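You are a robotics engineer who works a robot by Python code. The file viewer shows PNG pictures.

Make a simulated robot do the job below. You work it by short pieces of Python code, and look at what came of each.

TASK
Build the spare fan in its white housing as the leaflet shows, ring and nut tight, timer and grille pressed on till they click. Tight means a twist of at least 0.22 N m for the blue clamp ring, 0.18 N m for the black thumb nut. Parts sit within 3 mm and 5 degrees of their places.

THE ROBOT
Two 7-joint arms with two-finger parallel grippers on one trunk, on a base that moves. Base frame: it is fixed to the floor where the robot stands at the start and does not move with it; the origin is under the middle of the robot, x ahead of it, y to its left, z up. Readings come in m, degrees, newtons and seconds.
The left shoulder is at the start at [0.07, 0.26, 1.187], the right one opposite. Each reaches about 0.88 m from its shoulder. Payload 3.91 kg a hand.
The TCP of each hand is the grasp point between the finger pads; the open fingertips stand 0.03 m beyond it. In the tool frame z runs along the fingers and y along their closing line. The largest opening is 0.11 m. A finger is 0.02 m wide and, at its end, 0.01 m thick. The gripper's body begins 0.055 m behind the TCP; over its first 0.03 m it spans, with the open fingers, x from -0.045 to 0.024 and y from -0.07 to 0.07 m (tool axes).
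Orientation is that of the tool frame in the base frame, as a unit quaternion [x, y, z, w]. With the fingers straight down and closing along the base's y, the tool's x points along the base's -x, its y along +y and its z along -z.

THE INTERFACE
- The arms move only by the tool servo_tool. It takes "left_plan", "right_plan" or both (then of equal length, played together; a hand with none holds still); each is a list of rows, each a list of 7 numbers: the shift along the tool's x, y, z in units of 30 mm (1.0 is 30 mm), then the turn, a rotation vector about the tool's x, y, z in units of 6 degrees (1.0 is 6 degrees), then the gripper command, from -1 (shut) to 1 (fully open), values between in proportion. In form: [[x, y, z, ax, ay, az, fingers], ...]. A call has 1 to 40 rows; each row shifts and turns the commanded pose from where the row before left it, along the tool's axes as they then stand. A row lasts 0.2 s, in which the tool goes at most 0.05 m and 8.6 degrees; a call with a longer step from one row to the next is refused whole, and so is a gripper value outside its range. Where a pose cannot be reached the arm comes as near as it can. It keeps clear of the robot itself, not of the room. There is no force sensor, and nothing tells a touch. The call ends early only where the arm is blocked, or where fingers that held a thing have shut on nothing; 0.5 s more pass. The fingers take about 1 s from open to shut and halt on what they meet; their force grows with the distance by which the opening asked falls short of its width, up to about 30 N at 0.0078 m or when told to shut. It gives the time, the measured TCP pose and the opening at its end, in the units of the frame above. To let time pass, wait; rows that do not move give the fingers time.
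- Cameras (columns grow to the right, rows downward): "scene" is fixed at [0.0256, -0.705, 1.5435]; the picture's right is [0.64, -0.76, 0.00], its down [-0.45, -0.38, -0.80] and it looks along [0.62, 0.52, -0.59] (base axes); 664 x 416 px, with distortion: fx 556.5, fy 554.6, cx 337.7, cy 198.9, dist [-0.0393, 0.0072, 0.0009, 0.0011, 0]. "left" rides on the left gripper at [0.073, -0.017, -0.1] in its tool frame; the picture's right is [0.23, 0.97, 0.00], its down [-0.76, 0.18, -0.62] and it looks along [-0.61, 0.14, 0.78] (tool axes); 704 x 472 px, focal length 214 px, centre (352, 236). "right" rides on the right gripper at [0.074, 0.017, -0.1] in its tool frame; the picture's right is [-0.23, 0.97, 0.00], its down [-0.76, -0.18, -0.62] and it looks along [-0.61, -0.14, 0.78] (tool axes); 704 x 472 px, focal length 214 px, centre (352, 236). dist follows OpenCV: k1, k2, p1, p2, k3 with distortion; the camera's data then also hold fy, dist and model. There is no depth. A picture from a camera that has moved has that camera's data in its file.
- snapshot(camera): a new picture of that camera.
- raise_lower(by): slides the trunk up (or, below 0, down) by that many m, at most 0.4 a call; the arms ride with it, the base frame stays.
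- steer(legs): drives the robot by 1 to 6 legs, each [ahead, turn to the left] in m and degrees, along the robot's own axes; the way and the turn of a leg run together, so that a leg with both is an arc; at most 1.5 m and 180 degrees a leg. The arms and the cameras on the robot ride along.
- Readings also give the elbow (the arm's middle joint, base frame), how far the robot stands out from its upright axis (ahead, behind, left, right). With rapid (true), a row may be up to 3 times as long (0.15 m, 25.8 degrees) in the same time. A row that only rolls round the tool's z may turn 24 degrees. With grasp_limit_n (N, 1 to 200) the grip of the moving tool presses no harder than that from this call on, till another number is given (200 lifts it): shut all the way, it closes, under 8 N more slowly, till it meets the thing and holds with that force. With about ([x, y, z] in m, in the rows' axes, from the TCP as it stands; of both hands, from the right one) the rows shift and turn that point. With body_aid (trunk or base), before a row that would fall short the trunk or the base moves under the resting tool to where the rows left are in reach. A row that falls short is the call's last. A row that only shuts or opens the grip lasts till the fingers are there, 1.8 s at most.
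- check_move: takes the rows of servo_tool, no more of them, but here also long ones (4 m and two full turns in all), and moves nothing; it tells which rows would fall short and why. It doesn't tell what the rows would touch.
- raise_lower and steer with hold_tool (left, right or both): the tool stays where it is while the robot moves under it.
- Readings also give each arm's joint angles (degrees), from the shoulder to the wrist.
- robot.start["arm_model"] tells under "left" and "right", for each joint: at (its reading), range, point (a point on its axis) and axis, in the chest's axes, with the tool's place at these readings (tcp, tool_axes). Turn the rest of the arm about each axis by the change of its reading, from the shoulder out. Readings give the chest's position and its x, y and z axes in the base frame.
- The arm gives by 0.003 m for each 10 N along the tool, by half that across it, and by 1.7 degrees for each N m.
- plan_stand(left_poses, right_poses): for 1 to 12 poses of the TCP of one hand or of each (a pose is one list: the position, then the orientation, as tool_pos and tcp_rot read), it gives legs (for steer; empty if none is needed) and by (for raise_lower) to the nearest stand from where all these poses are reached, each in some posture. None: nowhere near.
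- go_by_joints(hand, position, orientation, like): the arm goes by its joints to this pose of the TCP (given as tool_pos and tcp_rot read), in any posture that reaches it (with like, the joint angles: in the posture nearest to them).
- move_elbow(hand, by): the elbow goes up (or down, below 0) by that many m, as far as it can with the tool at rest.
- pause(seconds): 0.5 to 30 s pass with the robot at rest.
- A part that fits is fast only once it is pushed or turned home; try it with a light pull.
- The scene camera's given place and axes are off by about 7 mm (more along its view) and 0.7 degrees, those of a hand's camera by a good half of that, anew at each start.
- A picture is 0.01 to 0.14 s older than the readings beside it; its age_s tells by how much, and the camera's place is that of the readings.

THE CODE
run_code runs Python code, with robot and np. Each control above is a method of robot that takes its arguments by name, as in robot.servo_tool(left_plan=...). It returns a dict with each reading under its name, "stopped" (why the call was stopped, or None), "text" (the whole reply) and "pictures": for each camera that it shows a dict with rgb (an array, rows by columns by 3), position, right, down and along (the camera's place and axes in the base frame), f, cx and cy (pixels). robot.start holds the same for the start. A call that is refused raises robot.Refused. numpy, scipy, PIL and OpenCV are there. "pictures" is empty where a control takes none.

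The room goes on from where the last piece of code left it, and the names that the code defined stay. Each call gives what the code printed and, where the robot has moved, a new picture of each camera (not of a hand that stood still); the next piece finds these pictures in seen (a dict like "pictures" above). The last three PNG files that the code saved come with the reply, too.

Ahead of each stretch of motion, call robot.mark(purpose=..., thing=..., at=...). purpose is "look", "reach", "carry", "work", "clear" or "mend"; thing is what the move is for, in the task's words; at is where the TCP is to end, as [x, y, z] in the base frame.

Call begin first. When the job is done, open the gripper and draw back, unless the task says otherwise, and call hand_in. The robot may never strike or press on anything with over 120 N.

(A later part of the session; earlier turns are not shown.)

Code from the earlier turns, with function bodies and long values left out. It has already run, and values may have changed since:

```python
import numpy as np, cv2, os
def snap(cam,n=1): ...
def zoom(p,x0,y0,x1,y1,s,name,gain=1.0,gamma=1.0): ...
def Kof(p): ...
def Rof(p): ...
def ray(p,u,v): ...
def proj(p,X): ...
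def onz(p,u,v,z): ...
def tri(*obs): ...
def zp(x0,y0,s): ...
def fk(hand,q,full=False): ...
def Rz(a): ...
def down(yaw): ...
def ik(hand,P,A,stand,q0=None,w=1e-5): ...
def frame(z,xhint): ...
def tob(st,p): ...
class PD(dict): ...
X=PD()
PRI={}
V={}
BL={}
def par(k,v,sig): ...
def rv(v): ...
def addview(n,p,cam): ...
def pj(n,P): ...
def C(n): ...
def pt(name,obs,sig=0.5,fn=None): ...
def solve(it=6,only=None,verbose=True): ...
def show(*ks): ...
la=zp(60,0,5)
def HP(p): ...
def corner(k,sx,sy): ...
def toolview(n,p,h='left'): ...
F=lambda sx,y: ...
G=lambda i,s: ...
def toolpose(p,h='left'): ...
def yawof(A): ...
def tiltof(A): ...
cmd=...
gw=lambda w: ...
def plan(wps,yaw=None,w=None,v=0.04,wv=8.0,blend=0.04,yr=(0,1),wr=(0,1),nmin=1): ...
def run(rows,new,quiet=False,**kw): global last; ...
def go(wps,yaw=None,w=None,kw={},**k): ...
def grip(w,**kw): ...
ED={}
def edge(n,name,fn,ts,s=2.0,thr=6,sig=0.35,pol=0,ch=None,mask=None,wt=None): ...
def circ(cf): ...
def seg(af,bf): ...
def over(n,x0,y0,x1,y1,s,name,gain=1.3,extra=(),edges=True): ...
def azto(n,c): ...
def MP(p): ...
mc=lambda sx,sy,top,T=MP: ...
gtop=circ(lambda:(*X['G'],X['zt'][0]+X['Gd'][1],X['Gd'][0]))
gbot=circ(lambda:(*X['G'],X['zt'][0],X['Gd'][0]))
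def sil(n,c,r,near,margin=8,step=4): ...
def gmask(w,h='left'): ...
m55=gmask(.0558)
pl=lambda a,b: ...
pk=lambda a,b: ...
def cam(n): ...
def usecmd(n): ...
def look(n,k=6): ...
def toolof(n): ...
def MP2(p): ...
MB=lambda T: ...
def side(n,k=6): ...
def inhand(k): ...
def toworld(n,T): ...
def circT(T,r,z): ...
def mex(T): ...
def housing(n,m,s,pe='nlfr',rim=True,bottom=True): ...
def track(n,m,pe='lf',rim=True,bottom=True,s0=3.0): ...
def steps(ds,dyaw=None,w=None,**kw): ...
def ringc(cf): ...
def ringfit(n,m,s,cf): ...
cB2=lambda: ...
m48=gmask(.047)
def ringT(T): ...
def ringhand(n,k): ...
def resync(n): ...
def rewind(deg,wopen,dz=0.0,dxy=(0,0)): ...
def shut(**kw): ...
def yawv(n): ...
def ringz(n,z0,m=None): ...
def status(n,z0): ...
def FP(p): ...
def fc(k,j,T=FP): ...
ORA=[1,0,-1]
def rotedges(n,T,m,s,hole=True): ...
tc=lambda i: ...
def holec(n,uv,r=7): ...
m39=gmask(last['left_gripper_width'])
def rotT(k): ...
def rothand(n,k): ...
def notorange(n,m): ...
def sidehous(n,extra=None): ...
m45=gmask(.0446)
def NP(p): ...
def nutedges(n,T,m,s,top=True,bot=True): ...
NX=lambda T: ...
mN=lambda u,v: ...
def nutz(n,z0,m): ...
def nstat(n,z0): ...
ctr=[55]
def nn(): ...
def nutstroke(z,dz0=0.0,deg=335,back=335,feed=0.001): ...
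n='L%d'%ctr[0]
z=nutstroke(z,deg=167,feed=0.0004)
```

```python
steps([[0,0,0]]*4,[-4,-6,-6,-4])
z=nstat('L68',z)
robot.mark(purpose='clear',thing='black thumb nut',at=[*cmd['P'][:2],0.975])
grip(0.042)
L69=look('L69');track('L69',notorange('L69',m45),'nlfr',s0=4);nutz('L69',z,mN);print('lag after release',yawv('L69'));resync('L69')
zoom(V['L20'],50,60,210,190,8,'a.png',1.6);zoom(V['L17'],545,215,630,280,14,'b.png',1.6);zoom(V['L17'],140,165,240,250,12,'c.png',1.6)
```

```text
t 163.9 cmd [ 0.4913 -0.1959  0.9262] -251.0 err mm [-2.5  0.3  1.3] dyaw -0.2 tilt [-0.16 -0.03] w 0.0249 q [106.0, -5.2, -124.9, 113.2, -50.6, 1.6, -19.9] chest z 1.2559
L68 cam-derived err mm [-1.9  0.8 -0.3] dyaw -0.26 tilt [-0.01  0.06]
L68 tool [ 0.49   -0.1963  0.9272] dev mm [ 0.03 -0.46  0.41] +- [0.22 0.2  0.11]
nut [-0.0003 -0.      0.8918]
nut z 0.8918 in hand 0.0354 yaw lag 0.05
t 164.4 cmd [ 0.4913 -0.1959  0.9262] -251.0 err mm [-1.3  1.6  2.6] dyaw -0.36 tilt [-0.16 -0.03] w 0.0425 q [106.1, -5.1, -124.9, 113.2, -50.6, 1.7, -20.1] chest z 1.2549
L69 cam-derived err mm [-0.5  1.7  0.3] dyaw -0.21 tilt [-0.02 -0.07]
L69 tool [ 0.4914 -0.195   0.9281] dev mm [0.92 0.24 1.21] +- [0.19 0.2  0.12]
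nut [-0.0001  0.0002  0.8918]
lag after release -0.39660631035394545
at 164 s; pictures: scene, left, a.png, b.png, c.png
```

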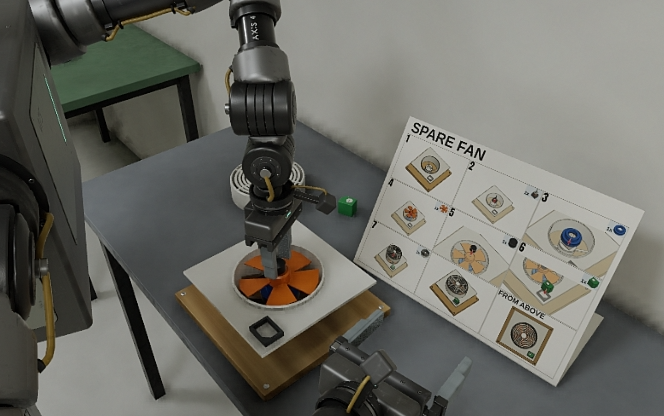

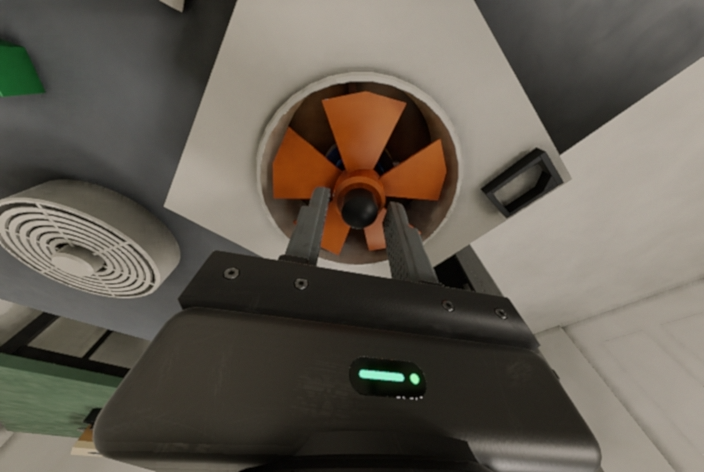

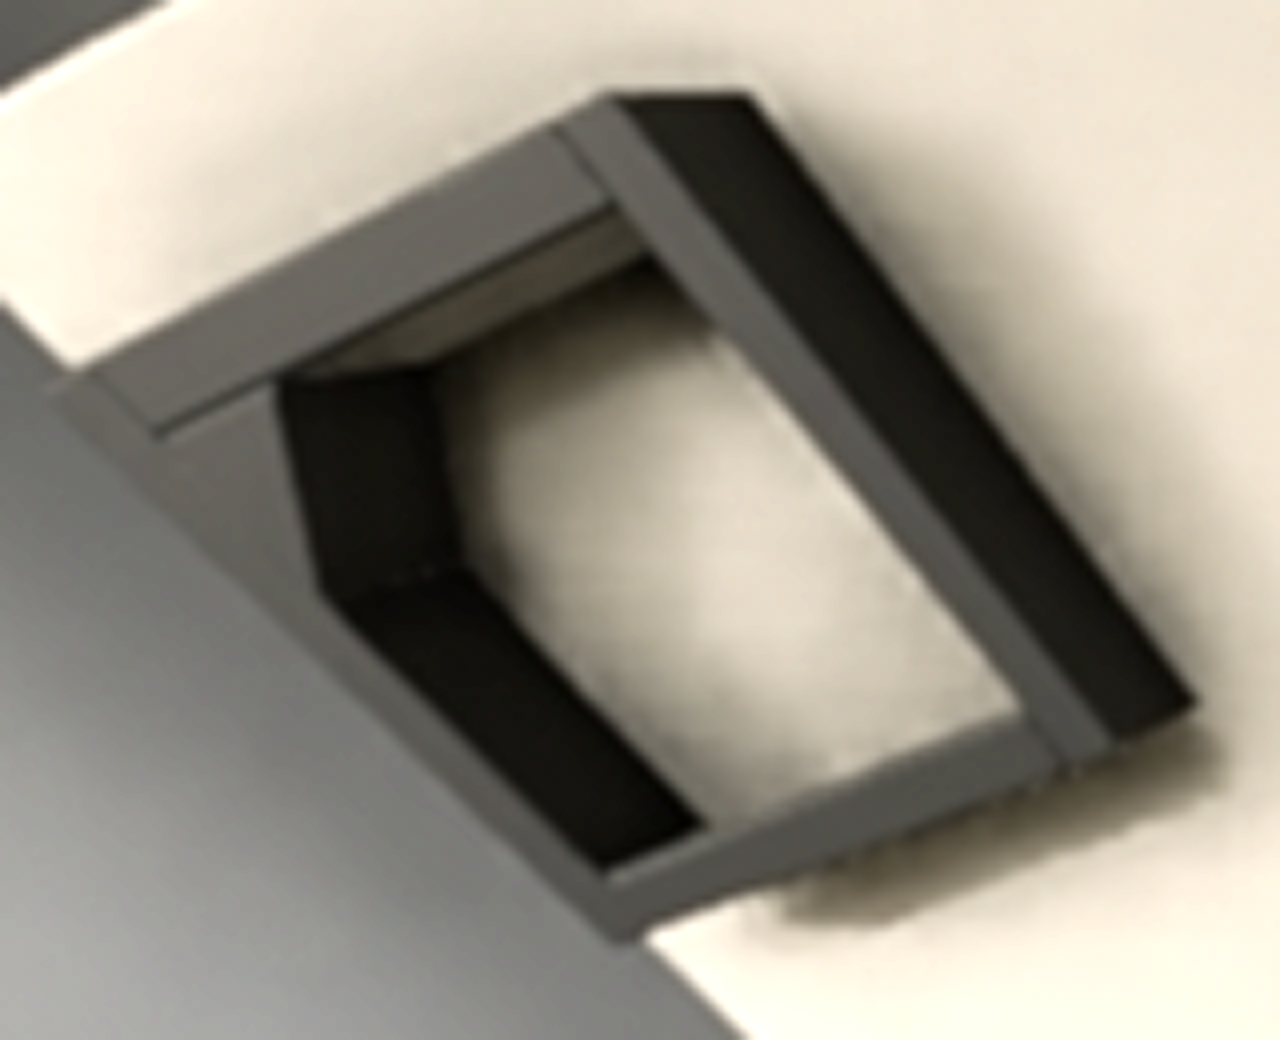

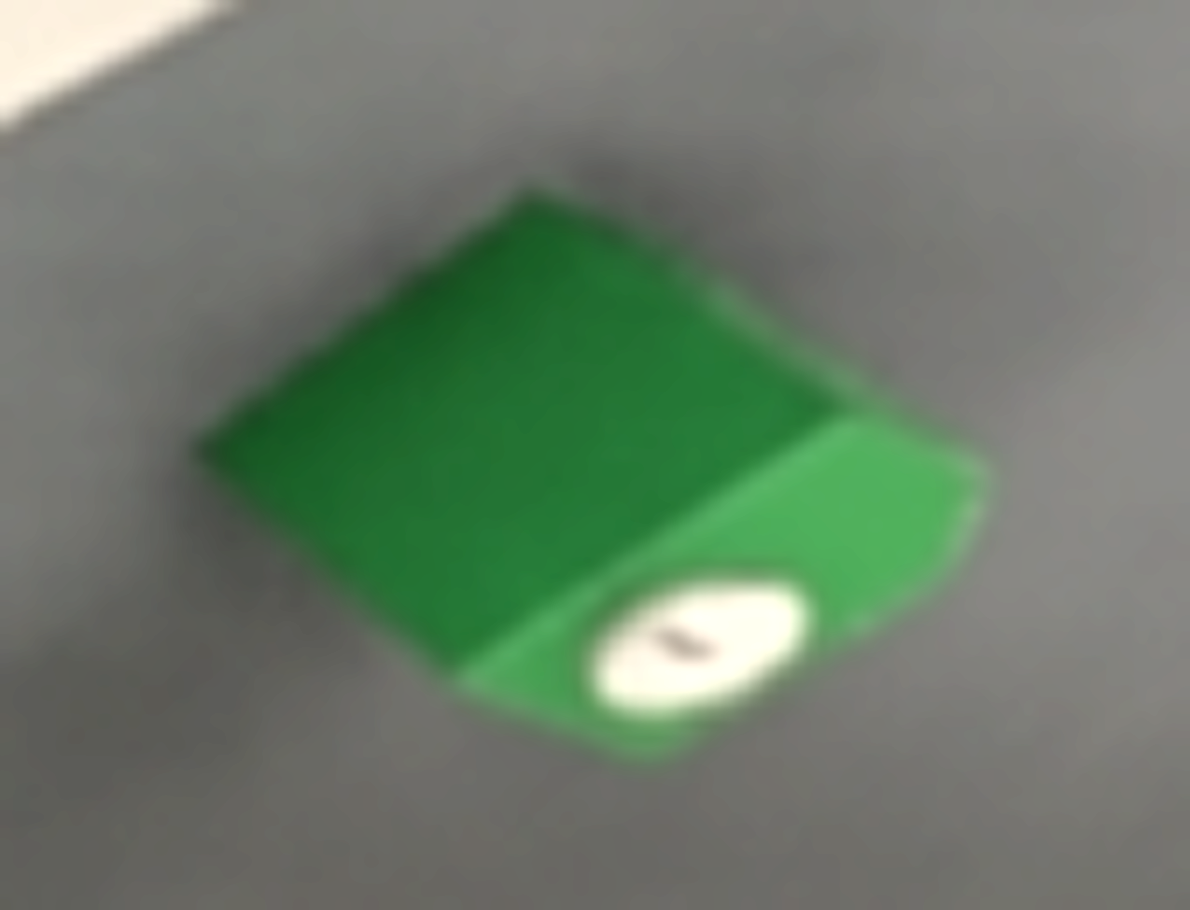

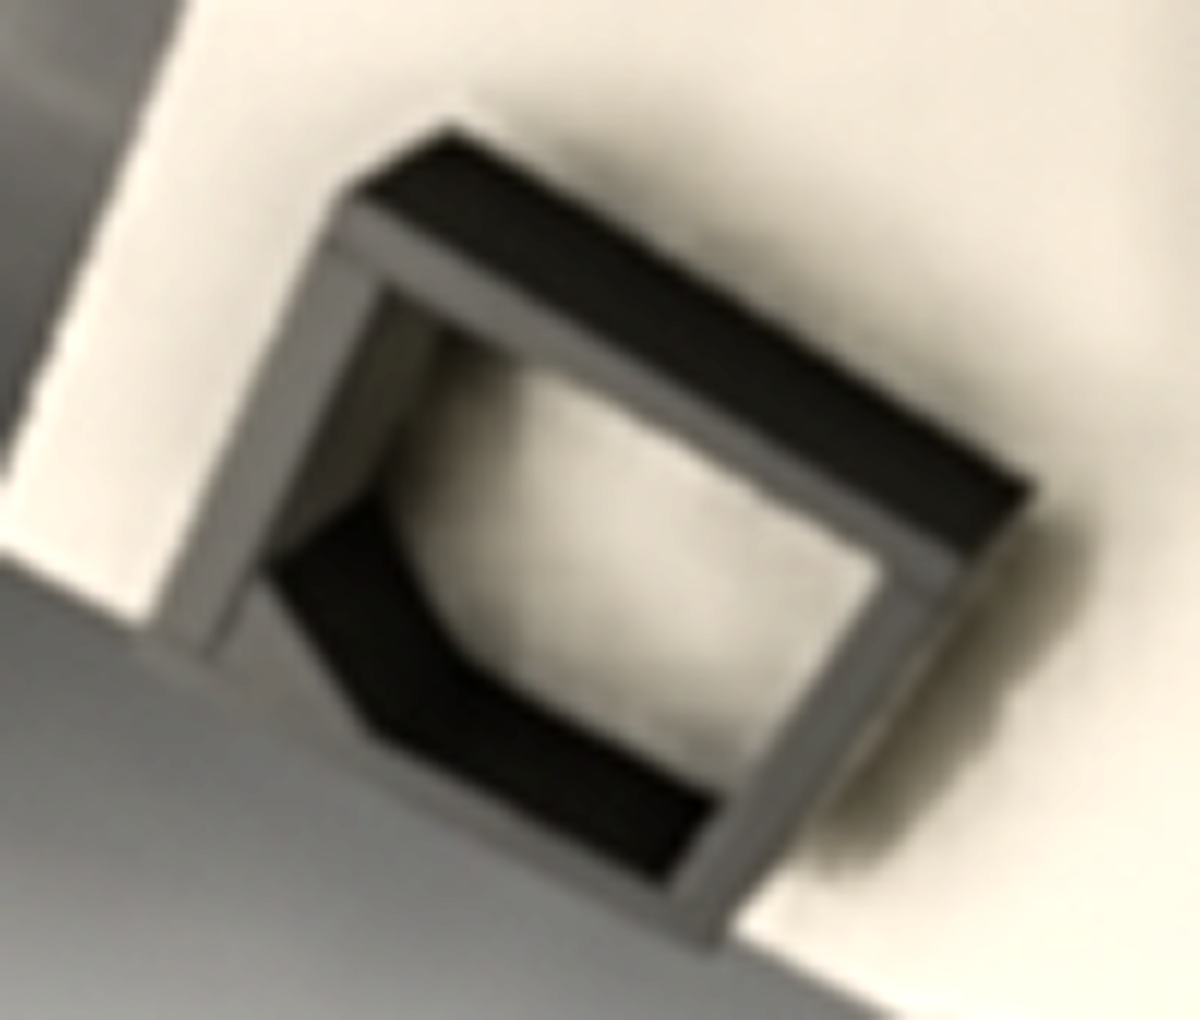

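```python
robot.mark(purpose='work',thing='black thumb nut',at=[*X['tip'][:2],0.926])
P_,A_=toolof('L69');d=np.r_[X['tip'][:2],0.891+0.0355]-P_;d[:2]*=0.7;print(d)
steps([d*.6,d*.4,[0,0,0],[0,0,0],[0,0,0]],w=0.0)
z=nstat('L70',0.8913)
steps([[0,0,-0.00004]]*10,[-7]+[-17.857]*7+[-11,-5])
z=nstat('L71',0.891)
def rotfit(n,z0=0.8664):
    k='rf'+n;par(k,[*X['tip'][:2],z0,RY],[.001,.001,.003,10]);T=lambda p:np.array(p,float)@Rz(X[k][3]).T+X[k][:3]
    m=gmask(V[n]['w'])
    for s in(3,2,1.2):
        rotedges(n,T,m,s,False)
        for kk in range(5):
            for j in(-1,1):
                a=fc(kk,j,T);b=lambda a=a,kk=kk,j=j:T([0.02*np.cos(np.radians(72*kk+j*30)),0.02*np.sin(np.radians(72*kk+j*30)),X['Fd'][2 if j<0 else 3]])
                edge(n,'fr%d%d'%(kk,j),seg(a,b),np.linspace(.06,.3,5),s,ch=ORA,mask=m,thr=8)
        solve(3,only=[k],verbose=False)
    for b in[b for b in BL if b[1]==n and b[0][:2] in('fe','fr')]: del BL[b]
    return X[k]
RY=X['F'][2]
for n in('L49','L53','L58','L61','L64','L71','L52','L67','L68','L69'):
    f=rotfit(n);print(n,f,'nut above hub',round((X['nz'+n][2]-f[2]-X['Fd'][4])*1e3,2) if 'nz'+n in X else '')
zoom(np.hstack([V[k]['rgb'][165:240,320:395] for k in('L61','L64','L71')]),0,0,225,75,6,'a.png',2.0)
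```

```text
[-0.0009 -0.0006 -0.0016]
t 165.5 cmd [ 0.4914 -0.1963  0.9258] -251.0 err mm [-0.6 -0.6  2.4] dyaw -0.35 tilt [-0.19  0.13] w 0.0242 q [105.9, -5.3, -125.0, 112.9, -50.7, 1.7, -20.1] chest z 1.2548
L70 cam-derived err mm [-0.8 -0.5 -0.6] dyaw -0.29 tilt [0.01 0.12]
L70 tool [ 0.4904 -0.1966  0.9266] dev mm [-0.18 -0.88  0.16] +- [0.18 0.19 0.11]
nut [-0.0001  0.0001  0.8916]
nut z 0.8916 in hand 0.035 yaw lag -0.42
t 168.0 cmd [ 0.4914 -0.1963  0.9254] -399.0 err mm [-1.8  0.7  1.5] dyaw 0.32 tilt [-0.04 -0.11] w 0.0239 q [107.7, -7.0, -128.4, 113.0, -46.4, 2.0, -166.6] chest z 1.2572
L71 cam-derived err mm [-0.3  0.4 -0.7] dyaw 0.41 tilt [0.07 0.02]
L71 tool [ 0.4904 -0.1958  0.9259] dev mm [-0.34 -0.04 -0.12] +- [0.15 0.2  0.09]
nut [ 0.0002 -0.0001  0.891 ]
nut z 0.891 in hand 0.0349 yaw lag 0.47
L49 [ 0.49   -0.1957  0.8675 11.3278] nut above hub 
L53 [ 0.4899 -0.1957  0.8674 11.2612] nut above hub 2.69
L58 [ 0.4899 -0.1956  0.8674 11.2761] nut above hub 1.71
L61 [ 0.49   -0.1957  0.8674 11.2132] nut above hub 0.86
L64 [ 0.49   -0.1957  0.8673 11.1747] nut above hub 0.02
L71 [ 0.49   -0.1957  0.8673 11.0026] nut above hub -0.42
L52 [ 0.4901 -0.1958  0.868  11.0982] nut above hub 3.76
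L67 [ 0.4901 -0.1958  0.8679 10.9579] nut above hub 0.16
L68 [ 0.49   -0.196   0.8675 10.4854] nut above hub 0.15
L69 [ 0.4901 -0.1958  0.8675 10.8904] nut above hub 0.22
at 168 s; pictures: scene, left, a.png
```

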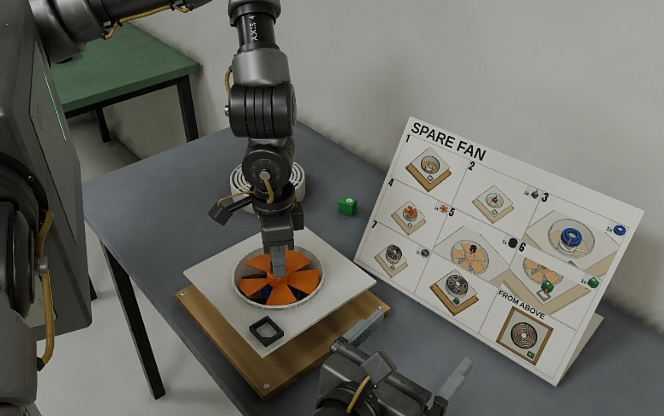

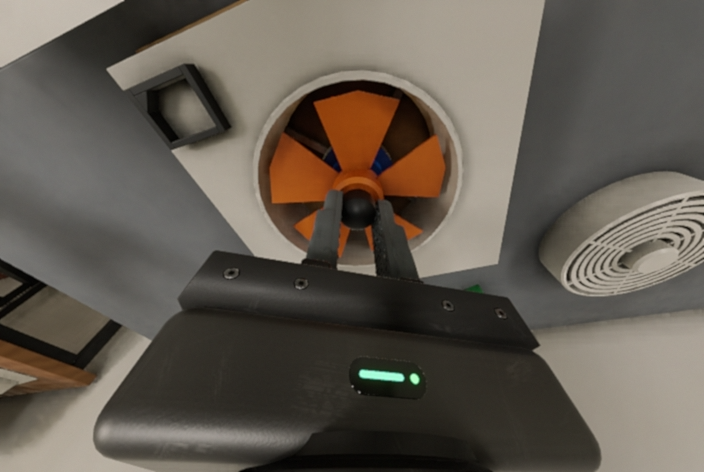

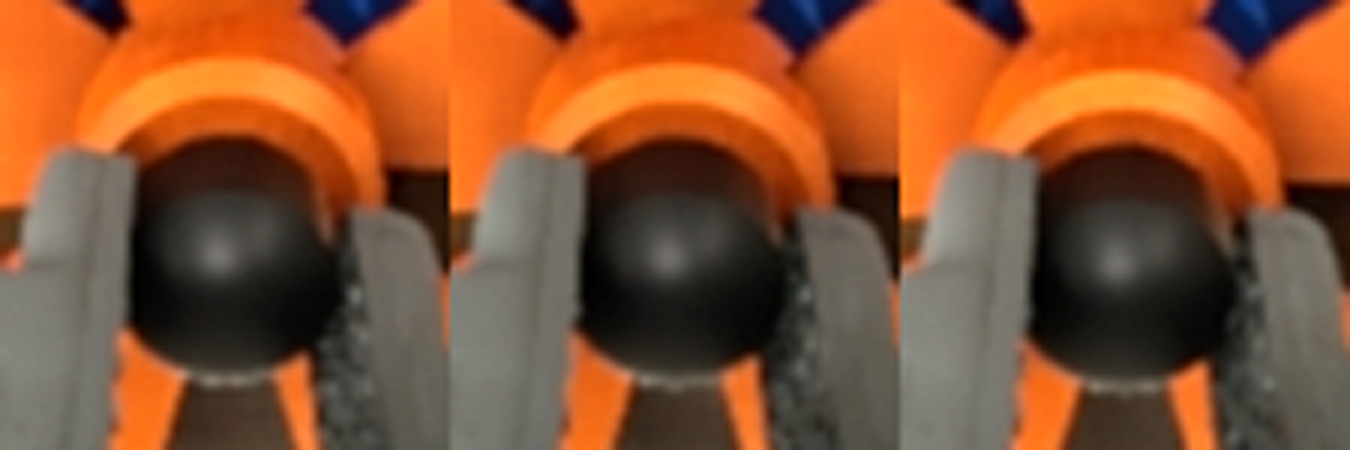

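```python
robot.mark(purpose='clear',thing='black thumb nut',at=[*cmd['P'][:2],0.975])
grip(0.044)
L72=look('L72');track('L72',notorange('L72',m45),'nlfr',s0=4);nutz('L72',z,mN);print('lag after release',yawv('L72'));resync('L72')
k20=zp(50,60,8);k17=zp(140,165,12);t17=zp(545,215,14)
par('K',[-0.085,-0.09,0.016,0.014,0.009,0.885],0.1)
def KP(p): return HP(np.array(p,float)+[X['K'][0],X['K'][1],0])
def poly(a,b,c): return np.array([[-a,b],[a,b],[a,-b],[-a+c,-b],[-a,-b+c]])
kc=lambda i,top=1:(lambda:KP([*poly(*X['K'][2:5])[i],X['K'][5] if top else X['kfl'][0]]))
par('kfl',0.8754,0.01)
for i,(a,b) in enumerate([((612,200),(385,282)),((1025,712),(885,567)),((603,878),(665,890)),((323,597),(368,735)),((272,380),(257,575))]): pt('kc%d'%i,{'L20':k20(*a),'L17':k17(*b)},.7,kc(i))
pt('kf3',{'L20':k20(468,565),'L17':k17(462,660)},.7,kc(3,0));pt('kf4',{'L20':k20(437,365),'L17':k17(380,490)},.7,kc(4,0))
par('T',[0.783,-0.11,-140],[1,1,100]);par('Td',[0.016,0.0135,0.009,0.03],0.02)
def TP(p): m=X['T'];return np.array(p,float)@Rz(m[2]).T+[m[0],m[1],X['zt'][0]]
tcn=lambda i,top=1,T=TP:(lambda:T([*poly(*X['Td'][:3])[i],X['Td'][3]*top]))
for nm,uv in dict(A=(452,682),B=(852,410),C=(995,467),D=(950,570),E=(655,768)).items(): print(nm,onz(C('L17'),*t17(*uv),0.828))
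solve(8,only=['K','kfl']);show('K','kfl')
```

```text
t 168.8 cmd [ 0.4914 -0.1963  0.9254] -399.0 err mm [-1.9  0.4  1.4] dyaw -0.15 tilt [-0.11  0.04] w 0.0438 q [107.7, -7.1, -128.4, 113.0, -46.3, 2.1, -167.1] chest z 1.2572
L72 cam-derived err mm [-0.5 -0.3 -0.5] dyaw -0.21 tilt [0.04 0.08]
L72 tool [ 0.4903 -0.1961  0.9257] dev mm [-0.37 -0.22 -0.29] +- [0.15 0.2  0.09]
nut [ 0.0003 -0.      0.8909]
lag after release -0.23833627598617113
A [ 0.7757 -0.1289  0.828 ]
B [ 0.7674 -0.0963  0.828 ]
C [ 0.7842 -0.0921  0.828 ]
D [ 0.795  -0.0987  0.828 ]
E [ 0.8026 -0.1234  0.828 ]
bad []
K [-0.0877 -0.0871  0.0134  0.0172  0.0088  0.8863] +- [0.0002 0.0013 0.0002 0.0002 0.0002 0.0012]
kfl [0.8765] +- [0.0014]
at 169 s; pictures: scene, left
```

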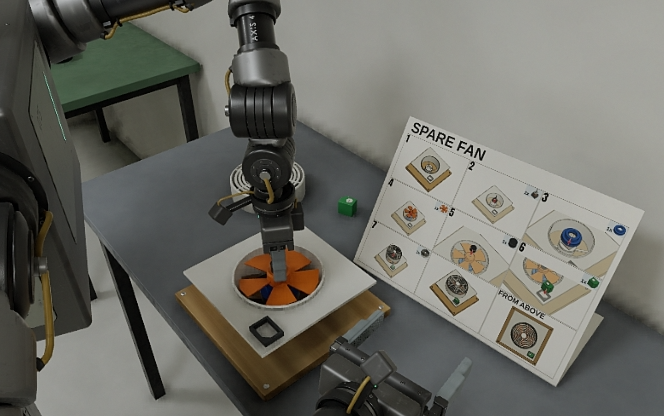

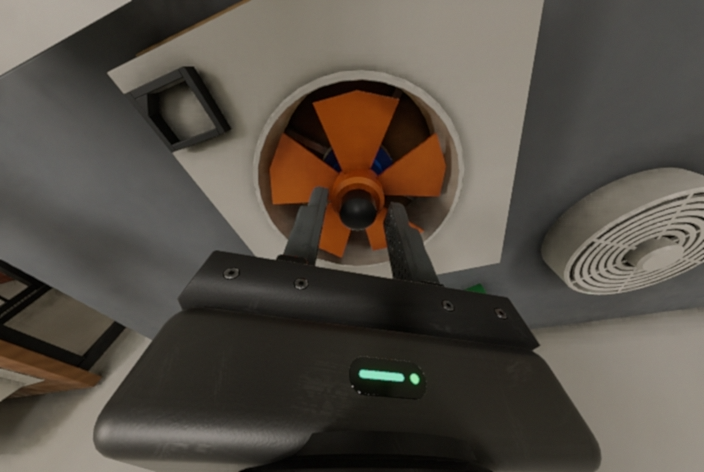

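```python
X['T'][:]=[0.785,-0.109,-165.7];X['Td'][:]=[0.013,0.0167,0.0088,0.031];PRI['T'][0][:]=X['T'];PRI['Td'][0][:]=X['Td']
for i,uv in enumerate([(655,768),(452,682),(852,410),(995,467),(950,570)]): pt('tc%d'%i,{'L17':t17(*uv)},1,tcn(i))
GRN=[-.5,1,-.5]
def prism(n,name,cf,s,m=None,ch=GRN,thr=3,sig=.35,inner=True,skip=()):
    o=cam(n)[0];Pt=[cf(i,1)() for i in range(5)];Pb=[cf(i,0)() for i in range(5)];c=np.mean(Pt,0);vis=[]
    for i in range(5):
        j=(i+1)%5;nr=np.cross(Pt[j]-Pt[i],Pt[i]-Pb[i]);nr*=np.sign(nr@(Pt[i]-c));vis.append(nr@(o-Pt[i])>0)
    for i in range(5):
        j=(i+1)%5;ts=np.linspace(.15,.85,6)
        if ('h',i) not in skip: edge(n,name+'h%d'%i,seg(cf(i,0 if vis[i] else 1),cf(j,0 if vis[i] else 1)),ts,s,ch=ch,thr=thr,mask=m,sig=sig)
        if vis[i] and inner and ('t',i) not in skip: edge(n,name+'t%d'%i,seg(cf(i,1),cf(j,1)),ts,s,thr=thr,mask=m,sig=sig*2)
        if vis[i]!=vis[i-1] and ('v',i) not in skip: edge(n,name+'v%d'%i,seg(cf(i,0),cf(i,1)),ts,s,ch=ch,thr=thr,mask=m,sig=sig)
solve(4,only=['T'],verbose=False)
for s in(2,1.5,1.2):
    for n in('L17','L18','L21','L28','L45','L3','L2','S','R1','R2','R37'): prism(n,'tm',tcn,s,inner=False,sig=.6)
    solve(3,only=['T','Td'],verbose=s==1.2)
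show('T','Td')
par('Ko',[0.0184,0.0222],0.01)
ko=lambda sx,sy,top:(lambda:KP([sx*X['Ko'][0],sy*X['Ko'][1],X['K'][5] if top else X['plate'][2]]))
BL[('kfl','z')]=lambda:(X['kfl']-X['plate'][2])/0.0005
def sockfit(n,s,m=None,inner=range(5),outer=range(4)):
    o=cam(n)[0];ol=Rz(-X['H'][2])@(o-KP([0,0,0]));ts=np.linspace(.12,.88,8)
    for i in inner: edge(n,'ki%d'%i,seg(kc(i),kc((i+1)%5)),ts,s,thr=3,mask=m)
    cs=[(-1,1),(1,1),(1,-1),(-1,-1)];vis=[ol[1]>.024,ol[0]>.02,ol[1]<-.024,ol[0]<-.02]
    for i in outer: edge(n,'ko%d'%i,seg(ko(*cs[i],not vis[i]),ko(*cs[(i+1)%4],not vis[i])),ts,s,thr=5,mask=m)
for s in(3,2,1.2):
    for n in('L17','L20','L23','L45','L49','L67','L69','L72','R1','R0','S'): sockfit(n,s if n[0]=='L' else 1.2)
    solve(3,only=['K','Ko','kfl'],verbose=s==1.2)
show('K','Ko','kfl');print('socket',KP([0,0,0]))
print('leaflet',tri((C('S'),410,116),(C('R2'),179.5,34)),onz(C('L2'),*la(808,466),X['zt'][0]))
for uv in[(95,435),(600,455),(160,285),(540,345)]:
    o,r_0=ray(C('TL'),*uv);print([ (o+r_0*(x-o[0])/r_0[0]).round(3) for x in(0.024,0.03)])
Tc=X['T'][:2]-X['off'][:2]
rows,new=plan([[*cmd['P'][:2],0.98],[0.66,-0.085,0.965],[*Tc,0.92],[*Tc,0.845]],X['T'][2]-180,0.055,blend=0.04,yr=(0.1,0.7))
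print(len(rows),robot.check_move(left_plan=rows)['text'])
over('L17',545,215,630,280,10,'a.png',1.5);over('L72',120,55,245,160,8,'b.png',1.5)
```

```text
bad [(('tmh2', 'L3'), 1.7)]
T [   0.7838   -0.1099 -166.3112] +- [0.0001 0.0001 0.4484]
Td [0.0126 0.0164 0.0099 0.0318] +- [0.0001 0.0001 0.0003 0.0001]
bad [(('kf4', 'L20'), 2.2), (('kf4', 'L17'), 1.8), (('ko0', 'L17'), 1.9), (('ko1', 'L17'), 2.5), (('ko1', 'L20'), 2.7), (('ki1', 'L23'), 1.9), (('ki3', 'L23'), 2.3), (('ko0', 'L23'), 3.2), (('ko2', 'L23'), 2.8), (('ki1', 'L45'), 1.8), (('ko1', 'L45'), 1.7), (('ko1', 'L49'), 1.9), (('ko1', 'L67'), 2.4), (('ko1', 'L69'), 1.6), (('ko1', 'L72'), 2.1), (('ki4', 'R1'), 1.9)]
K [-0.0881 -0.0879  0.0135  0.0174  0.0093  0.8854] +- [0.     0.     0.     0.     0.0001 0.    ]
Ko [0.017  0.0211] +- [0. 0.]
kfl [0.8756] +- [0.0002]
socket [ 0.3895 -0.2687  0.    ]
leaflet (array([ 0.8134, -0.2295,  1.0622]), array([0.0004, 0.0004])) [ 0.6625 -0.2238  0.7977]
[array([ 0.024, -0.051, -0.099]), array([ 0.03 , -0.048, -0.1  ])]
[array([ 0.024,  0.049, -0.099]), array([ 0.03 ,  0.041, -0.099])]
[array([ 0.024, -0.06 , -0.071]), array([ 0.03 , -0.056, -0.075])]
[array([ 0.024,  0.053, -0.074]), array([ 0.03 ,  0.044, -0.077])]
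14 every row is in reach
at 169 s; pictures: scene, a.png, b.png
```

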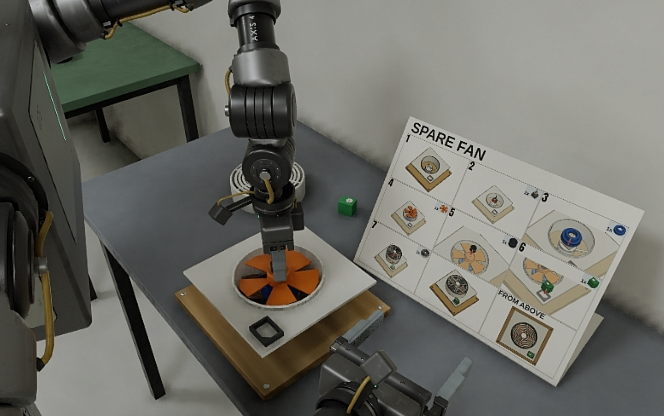

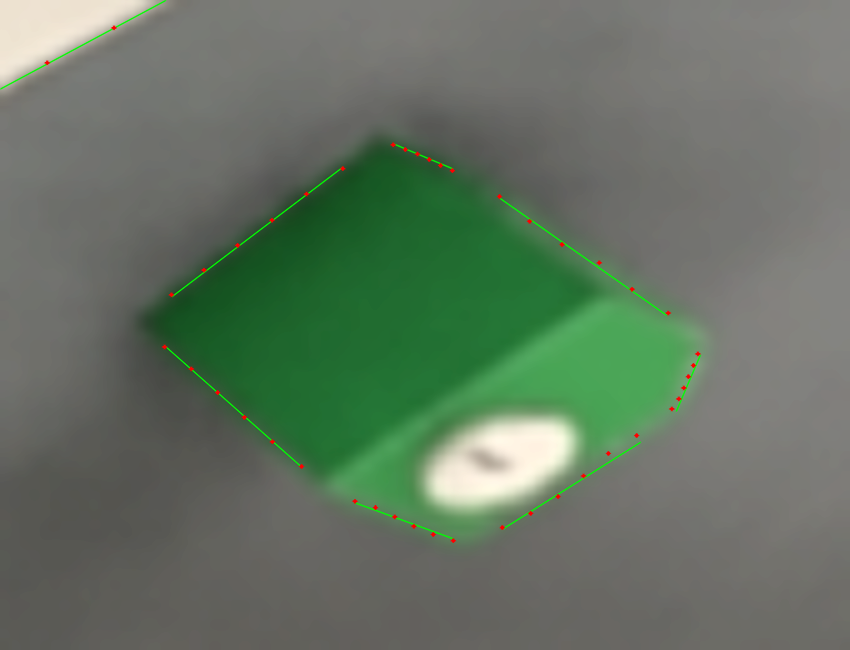

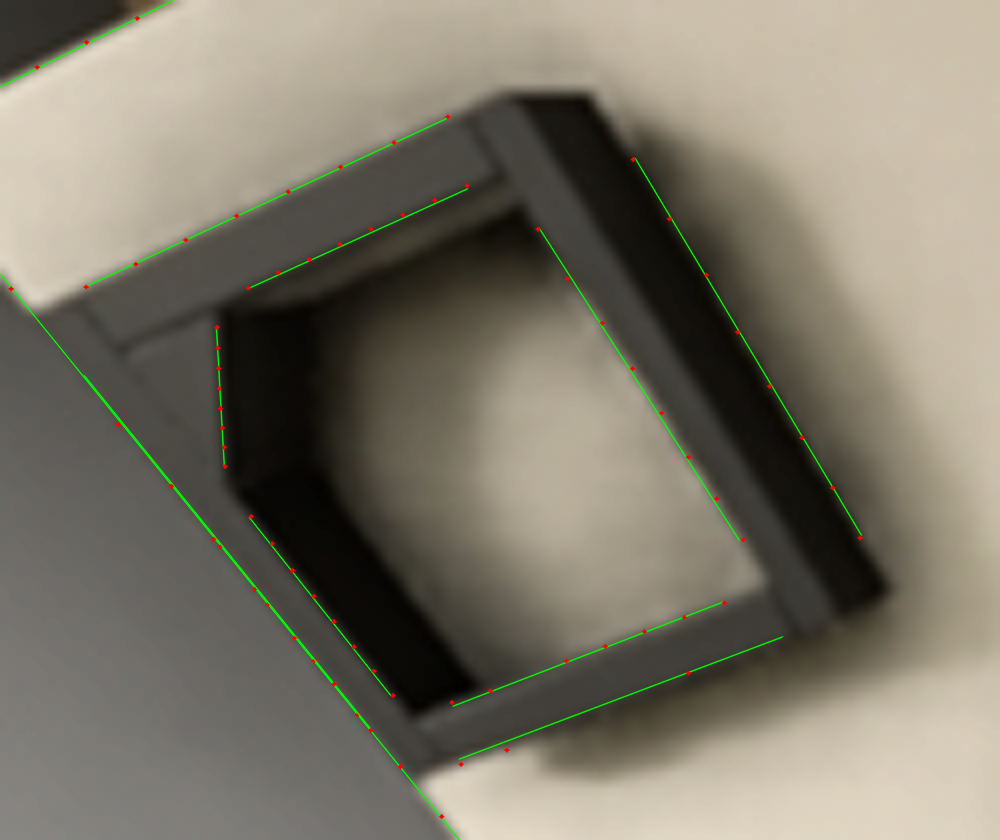

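```python
for b in[b for b in BL if b[0] in('ko0','ko1','ko2','ko3','kf3','kf4')]: del BL[b];ED.pop(b,None)
solve(3,only=['K']);show('K')
robot.mark(purpose='reach',thing='green timer',at=[*Tc,0.846])
rows,new=plan([[*cmd['P'][:2],0.985],[0.66,-0.095,0.965],[*Tc,0.925],[*Tc,0.873]],X['T'][2]-180,0.056,blend=0.04,yr=(0.1,0.7))
ck=robot.check_move(left_plan=rows)['text'];print(len(rows),ck);assert 'every row' in ck
run(rows,new)
L73=look('L73');side('73')
TX=lambda T:[np.array([tcn(i%5,t,T)() for i in range(6)]) for t in(0,1)]
over('L73',310,145,405,235,11,'a.png',1.6,extra=TX(TP));zoom(V['R73'],110,225,210,320,10,'b.png',1.6)
```

```text
bad [(('ki1', 'L23'), 1.9), (('ki3', 'L23'), 2.2), (('ki1', 'L45'), 1.9), (('ki0', 'R1'), 1.8), (('ki4', 'R1'), 1.9)]
K [-0.0882 -0.0879  0.0135  0.0174  0.0092  0.8854] +- [0.     0.     0.     0.     0.0001 0.    ]
14 every row is in reach
t 172.0 cmd [ 0.7845 -0.1103  0.873 ] -346.3 err mm [-0.2 -0.5  1.2] dyaw -0.25 tilt [-0.01  0.11] w 0.0548 q [96.3, 13.9, -137.4, 70.6, -47.5, 19.6, -167.3] chest z 1.2568
L73 cam-derived err mm [ 1.5 -1.6  0.7] dyaw -0.21 tilt [0.2 0.1]
at 172 s; pictures: scene, left, a.png, b.png
```

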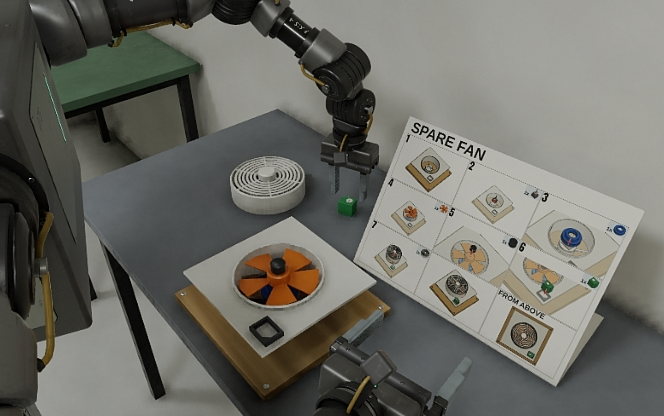

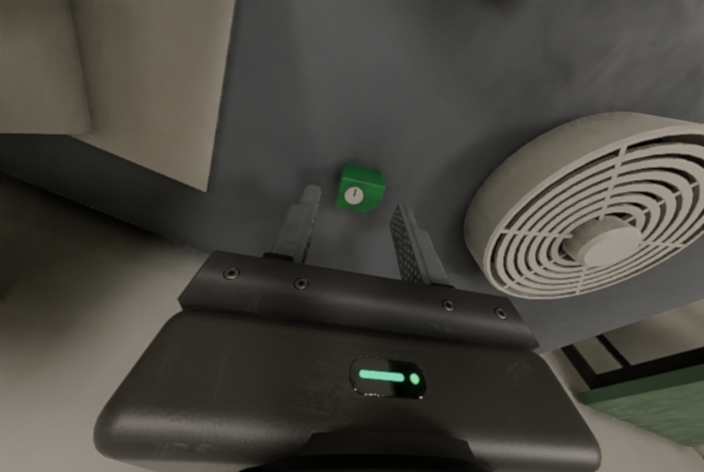

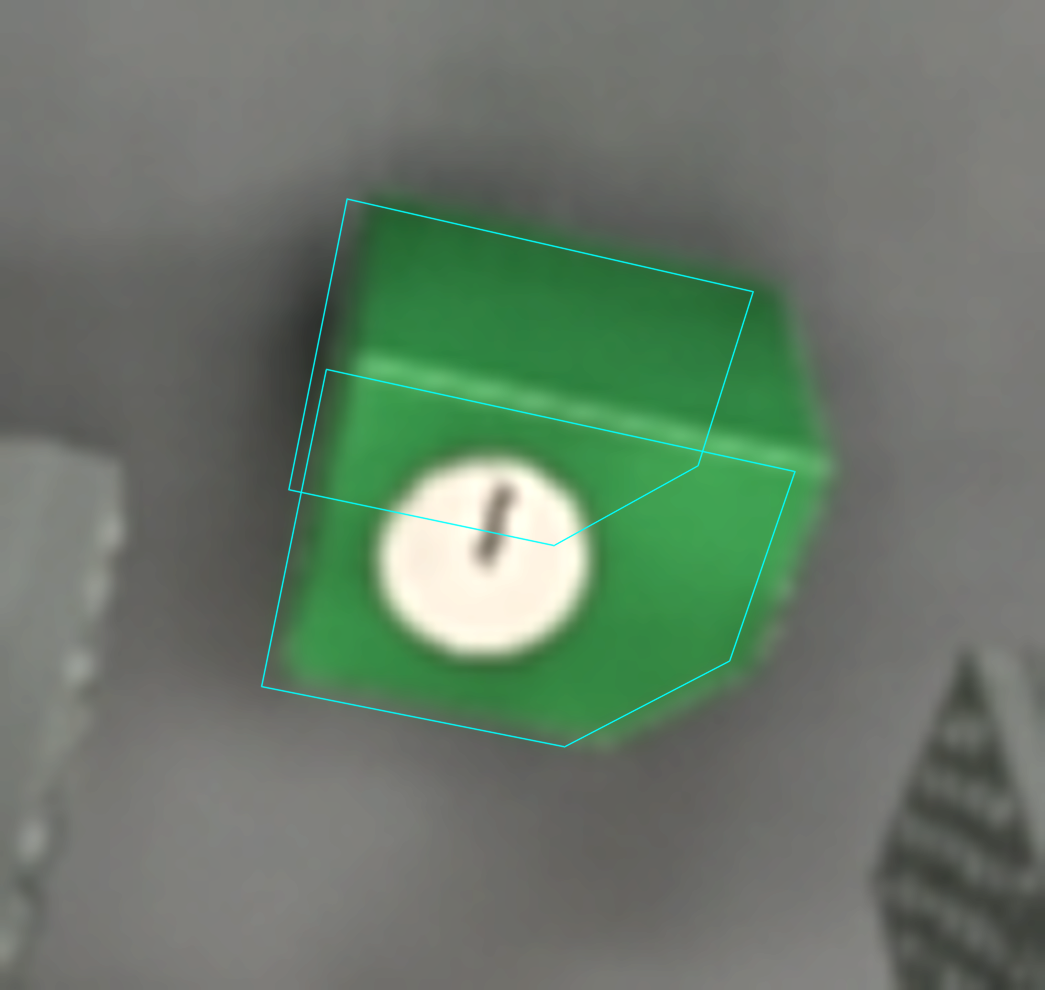

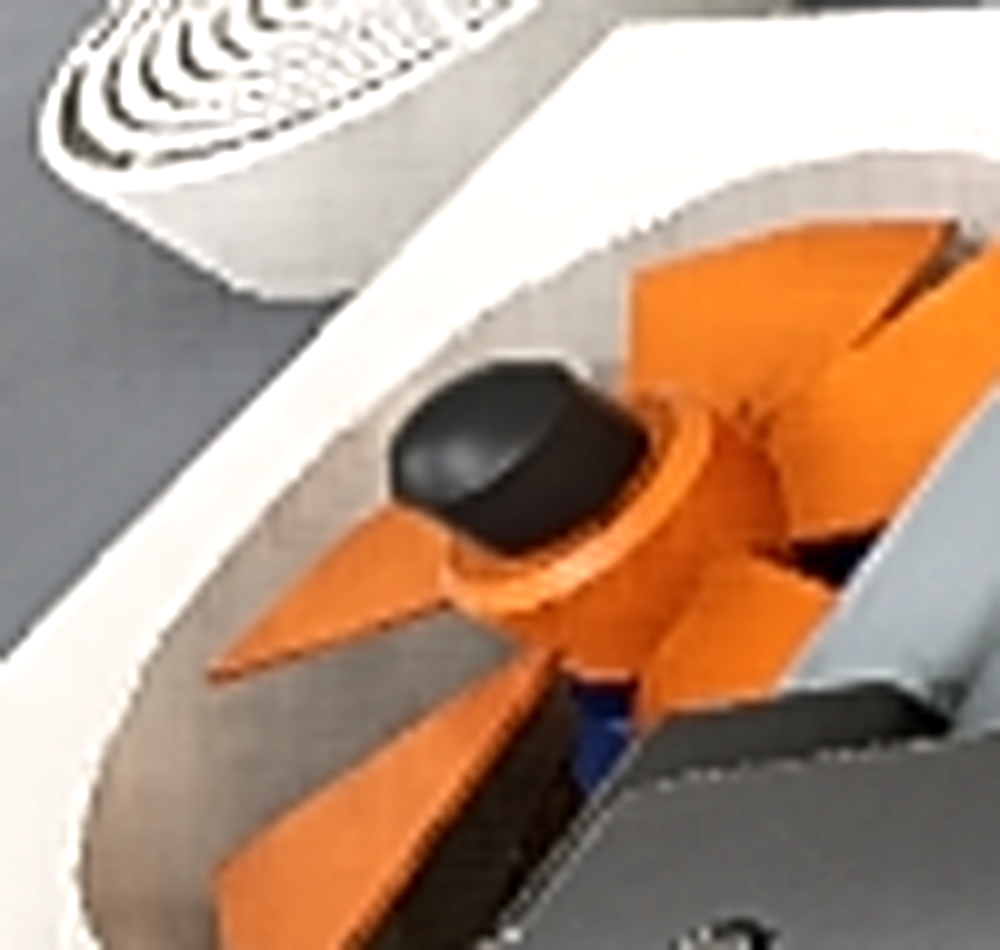

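```python
PRI['v_L73'][1][:3]=0.002;X['v_L73'][:3]=[0.0015,-0.0017,0.0005]
def grilleedges(n,m,s): edge(n,'gbot',gbot,sil(n,X['G'],.084,True),s,mask=m);edge(n,'gtop',gtop,sil(n,X['G'],.084,False),s,mask=m)
for s in(3,2,1.2):
    grilleedges('L73',m55,s);prism('L73','tm',tcn,s,inner=False);solve(3,only=['T','Td','v_L73'],verbose=s==1.2)
show('T','Td','v_L73');P_,A_=toolof('L73');resync('L73');d=TP([0,0,0.0485])-P_;dy=(X['T'][2]-180-yawof(A_)+180)%360-180;print(d,dy)
assert abs(dy)<2
go([cmd['P']+d],cmd['yaw']+dy,w=0.048,v=0.014)
L74=look('L74');PRI['v_L74'][1][:3]=0.002
for s in(3,2,1.2):
    grilleedges('L74',m48,s);prism('L74','tm',tcn,s,inner=False);solve(3,only=['T','Td','v_L73','v_L74'],verbose=s==1.2)
P_,A_=toolof('L74');e=A_.T@(TP([0,0,0])-P_);print('timer in tool',e);show('T','Td');resync('L74')
assert np.abs(e[:2]).max()<0.0018
shut();L75=look('L75');toolview('T75',L75)
par('Th',[e[0],0.0003,e[2],0,0,0],[.002,.002,.0005,.015,.015,.02])
def timT(k): T=inhand(k);return lambda p:T(np.array(p,float)@Rz(180).T)
def timhand(n,k):
    T=timT(k)
    for s in(3,2,1.2): prism(n,'tm',lambda i,t:tcn(i,t,T),s,inner=False,skip=[('h',0)]);solve(3,only=[k],verbose=s==1.2)
    show(k);return T
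TT_=timhand('T75','Th');over('T75',310,155,405,255,10,'a.png',1.6,extra=TX(TT_))
```

```text
bad [(('tmh2', 'L3'), 1.7), (('tmh3', 'L3'), 1.7)]
T [   0.7837   -0.1099 -166.6033] +- [0.0001 0.0001 0.3283]
Td [0.0126 0.0165 0.0093 0.0316] +- [0.0001 0.0001 0.0002 0.0001]
v_L73 [ 0.0012 -0.0019  0.0005 -0.0002  0.0003 -0.0006] +- [0.0002 0.0001 0.0003 0.0008 0.0009 0.0007]
[-0.0012  0.0019 -0.0279] -0.0472468644556443
t 172.9 cmd [ 0.7845 -0.1103  0.8457] -346.4 err mm [-2.2  1.   0.8] dyaw -0.2 tilt [-0.01  0.11] w 0.0478 q [93.0, 13.2, -137.9, 68.3, -45.8, 18.5, -167.7] chest z 1.2568
L74 cam-derived err mm [-0.3  1.7 -1.8] dyaw -0.15 tilt [0.19 0.13]
bad [(('tmh2', 'L3'), 1.8), (('tmh3', 'L3'), 1.8)]
timer in tool [-0.0009  0.0007  0.0478]
T [   0.7837   -0.1098 -166.5234] +- [0.0001 0.0001 0.2704]
Td [0.0126 0.0165 0.0092 0.0316] +- [0.0001 0.     0.0002 0.0001]
t 173.9 cmd [ 0.7836 -0.1112  0.845 ] -346.4 err mm [-1.1  1.6  1.6] dyaw -0.09 tilt [-0.01  0.11] w 0.0327 q [93.0, 13.1, -137.9, 68.2, -45.8, 18.5, -167.7] chest z 1.2568
L75 cam-derived err mm [ 0.7  2.3 -1. ] dyaw -0.13 tilt [0.22 0.13]
bad []
Th [-0.0014  0.0006  0.0481 -0.0096 -0.0081  0.0059] +- [0.0002 0.0002 0.0004 0.0084 0.0088 0.0097]
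at 174 s; pictures: scene, left, a.png
```

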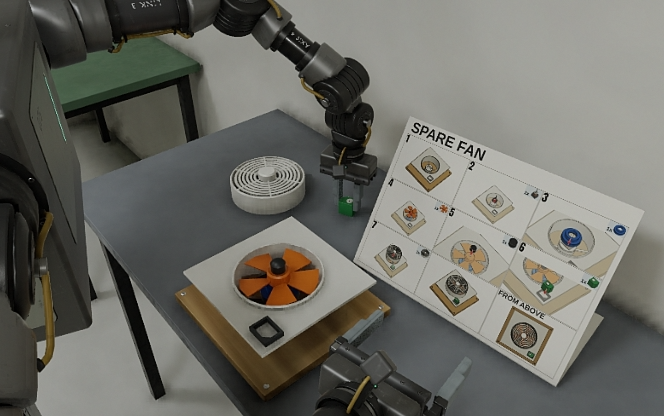

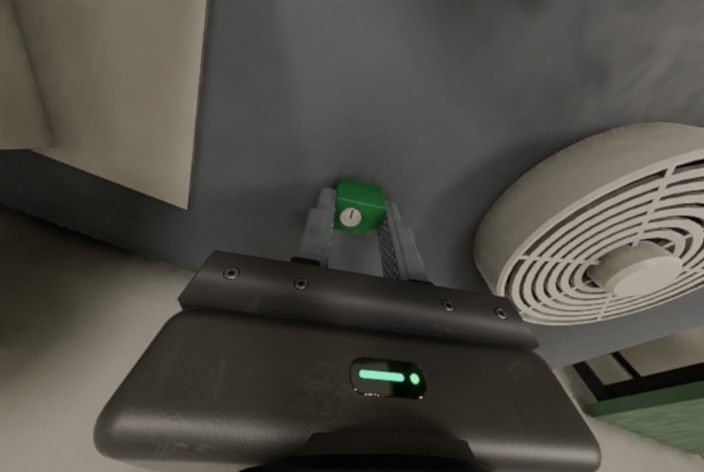

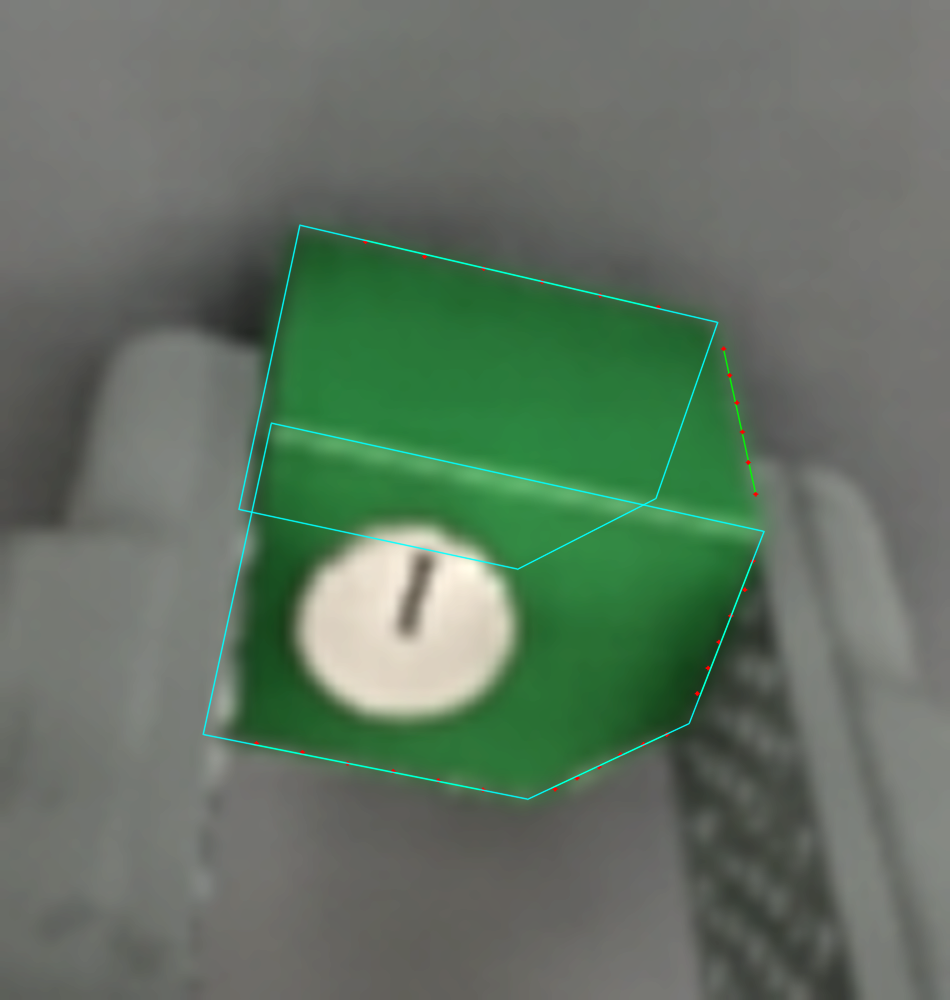

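```python
yT=X['H'][2]-180+0.15
Kc=KP([0,0,0])[:2]-X['off'][:2]-(down(yT)@X['Th'][:3])[:2]
robot.mark(purpose='carry',thing='green timer',at=[*Kc,0.923])
p0=cmd['P'].copy()
rows,new=plan([[p0[0]-0.005,p0[1],0.975],[0.55,-0.16,1.0],[*Kc,0.995],[*Kc,0.946]],yT,blend=0.05,yr=(0.06,0.93),wv=8.5)
ck=robot.check_move(left_plan=rows)['text'];print(len(rows),ck);assert 'every row' in ck
run(rows,new)
def notcol(n,m):
    im=V[n]['rgb'].astype(float);o=((im[...,1]-im[...,0]>15)).astype(np.uint8);o=cv2.dilate(o,np.ones((7,7),np.uint8));m0=notorange(n,m)
    return lambda u,v:m0(u,v) and not o[int(v),int(u)]
m33=gmask(.0327)
def tstat(n):
    p=look(n);toolview('T'+n,p);m=notcol(n,m33);track(n,m,'nlfr',bottom=False,s0=5)
    for s in(2,1.2): sockfit(n,s,m,outer=());solve(3,only=['v_'+n],verbose=False)
    par('Th'+n,X['Th'],[.002,.002,.002,.015,.015,.02]);T=timhand('T'+n,'Th'+n);W=toworld(n,T)
    e=Rz(-X['H'][2])@(W([0,0,0])-KP([0,0,X['plate'][2]]));ax=W([1,0,0])-W([0,0,0]);print('timer - seat mm (housing axes)',(e*1e3).round(2),'yaw err',round(np.degrees(np.arctan2(ax[1],ax[0]))-X['H'][2],2),'dev',(X['v_'+n][:3]*1e3).round(2));return e,W
e,W=tstat('L76')
KX=[np.array([kc(i%5)() for i in range(6)])]
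over('L76',310,145,410,255,9,'a.png',1.6,extra=KX);over('L76',100,0,660,300,2,'b.png',1.3)
```

```text
24 every row is in reach
t 179.2 cmd [ 0.3917 -0.2688  0.946 ] -188.8 err mm [-1.   2.7  0.9] dyaw -0.5 tilt [-0.1   0.12] w 0.0327 q [99.0, -17.8, -108.2, 104.6, -67.6, 3.2, 50.0] chest z 1.256
L76 cam-derived err mm [-1.4  3.5 -1. ] dyaw -0.2 tilt [-0.08  0.1 ]
L76 tool [ 0.3906 -0.2664  0.9462] dev mm [-0.3   1.52 -0.43] +- [0.25 0.22 0.17]
bad []
ThL76 [-0.0029  0.0018  0.052  -0.0069  0.0085 -0.0293] +- [0.0003 0.0002 0.0006 0.008  0.0109 0.008 ]
timer - seat mm (housing axes) [-2.6   0.9  18.79] yaw err 1.31 dev [-0.54  1.79 -0.36]
at 179 s; pictures: scene, left, a.png, b.png
```

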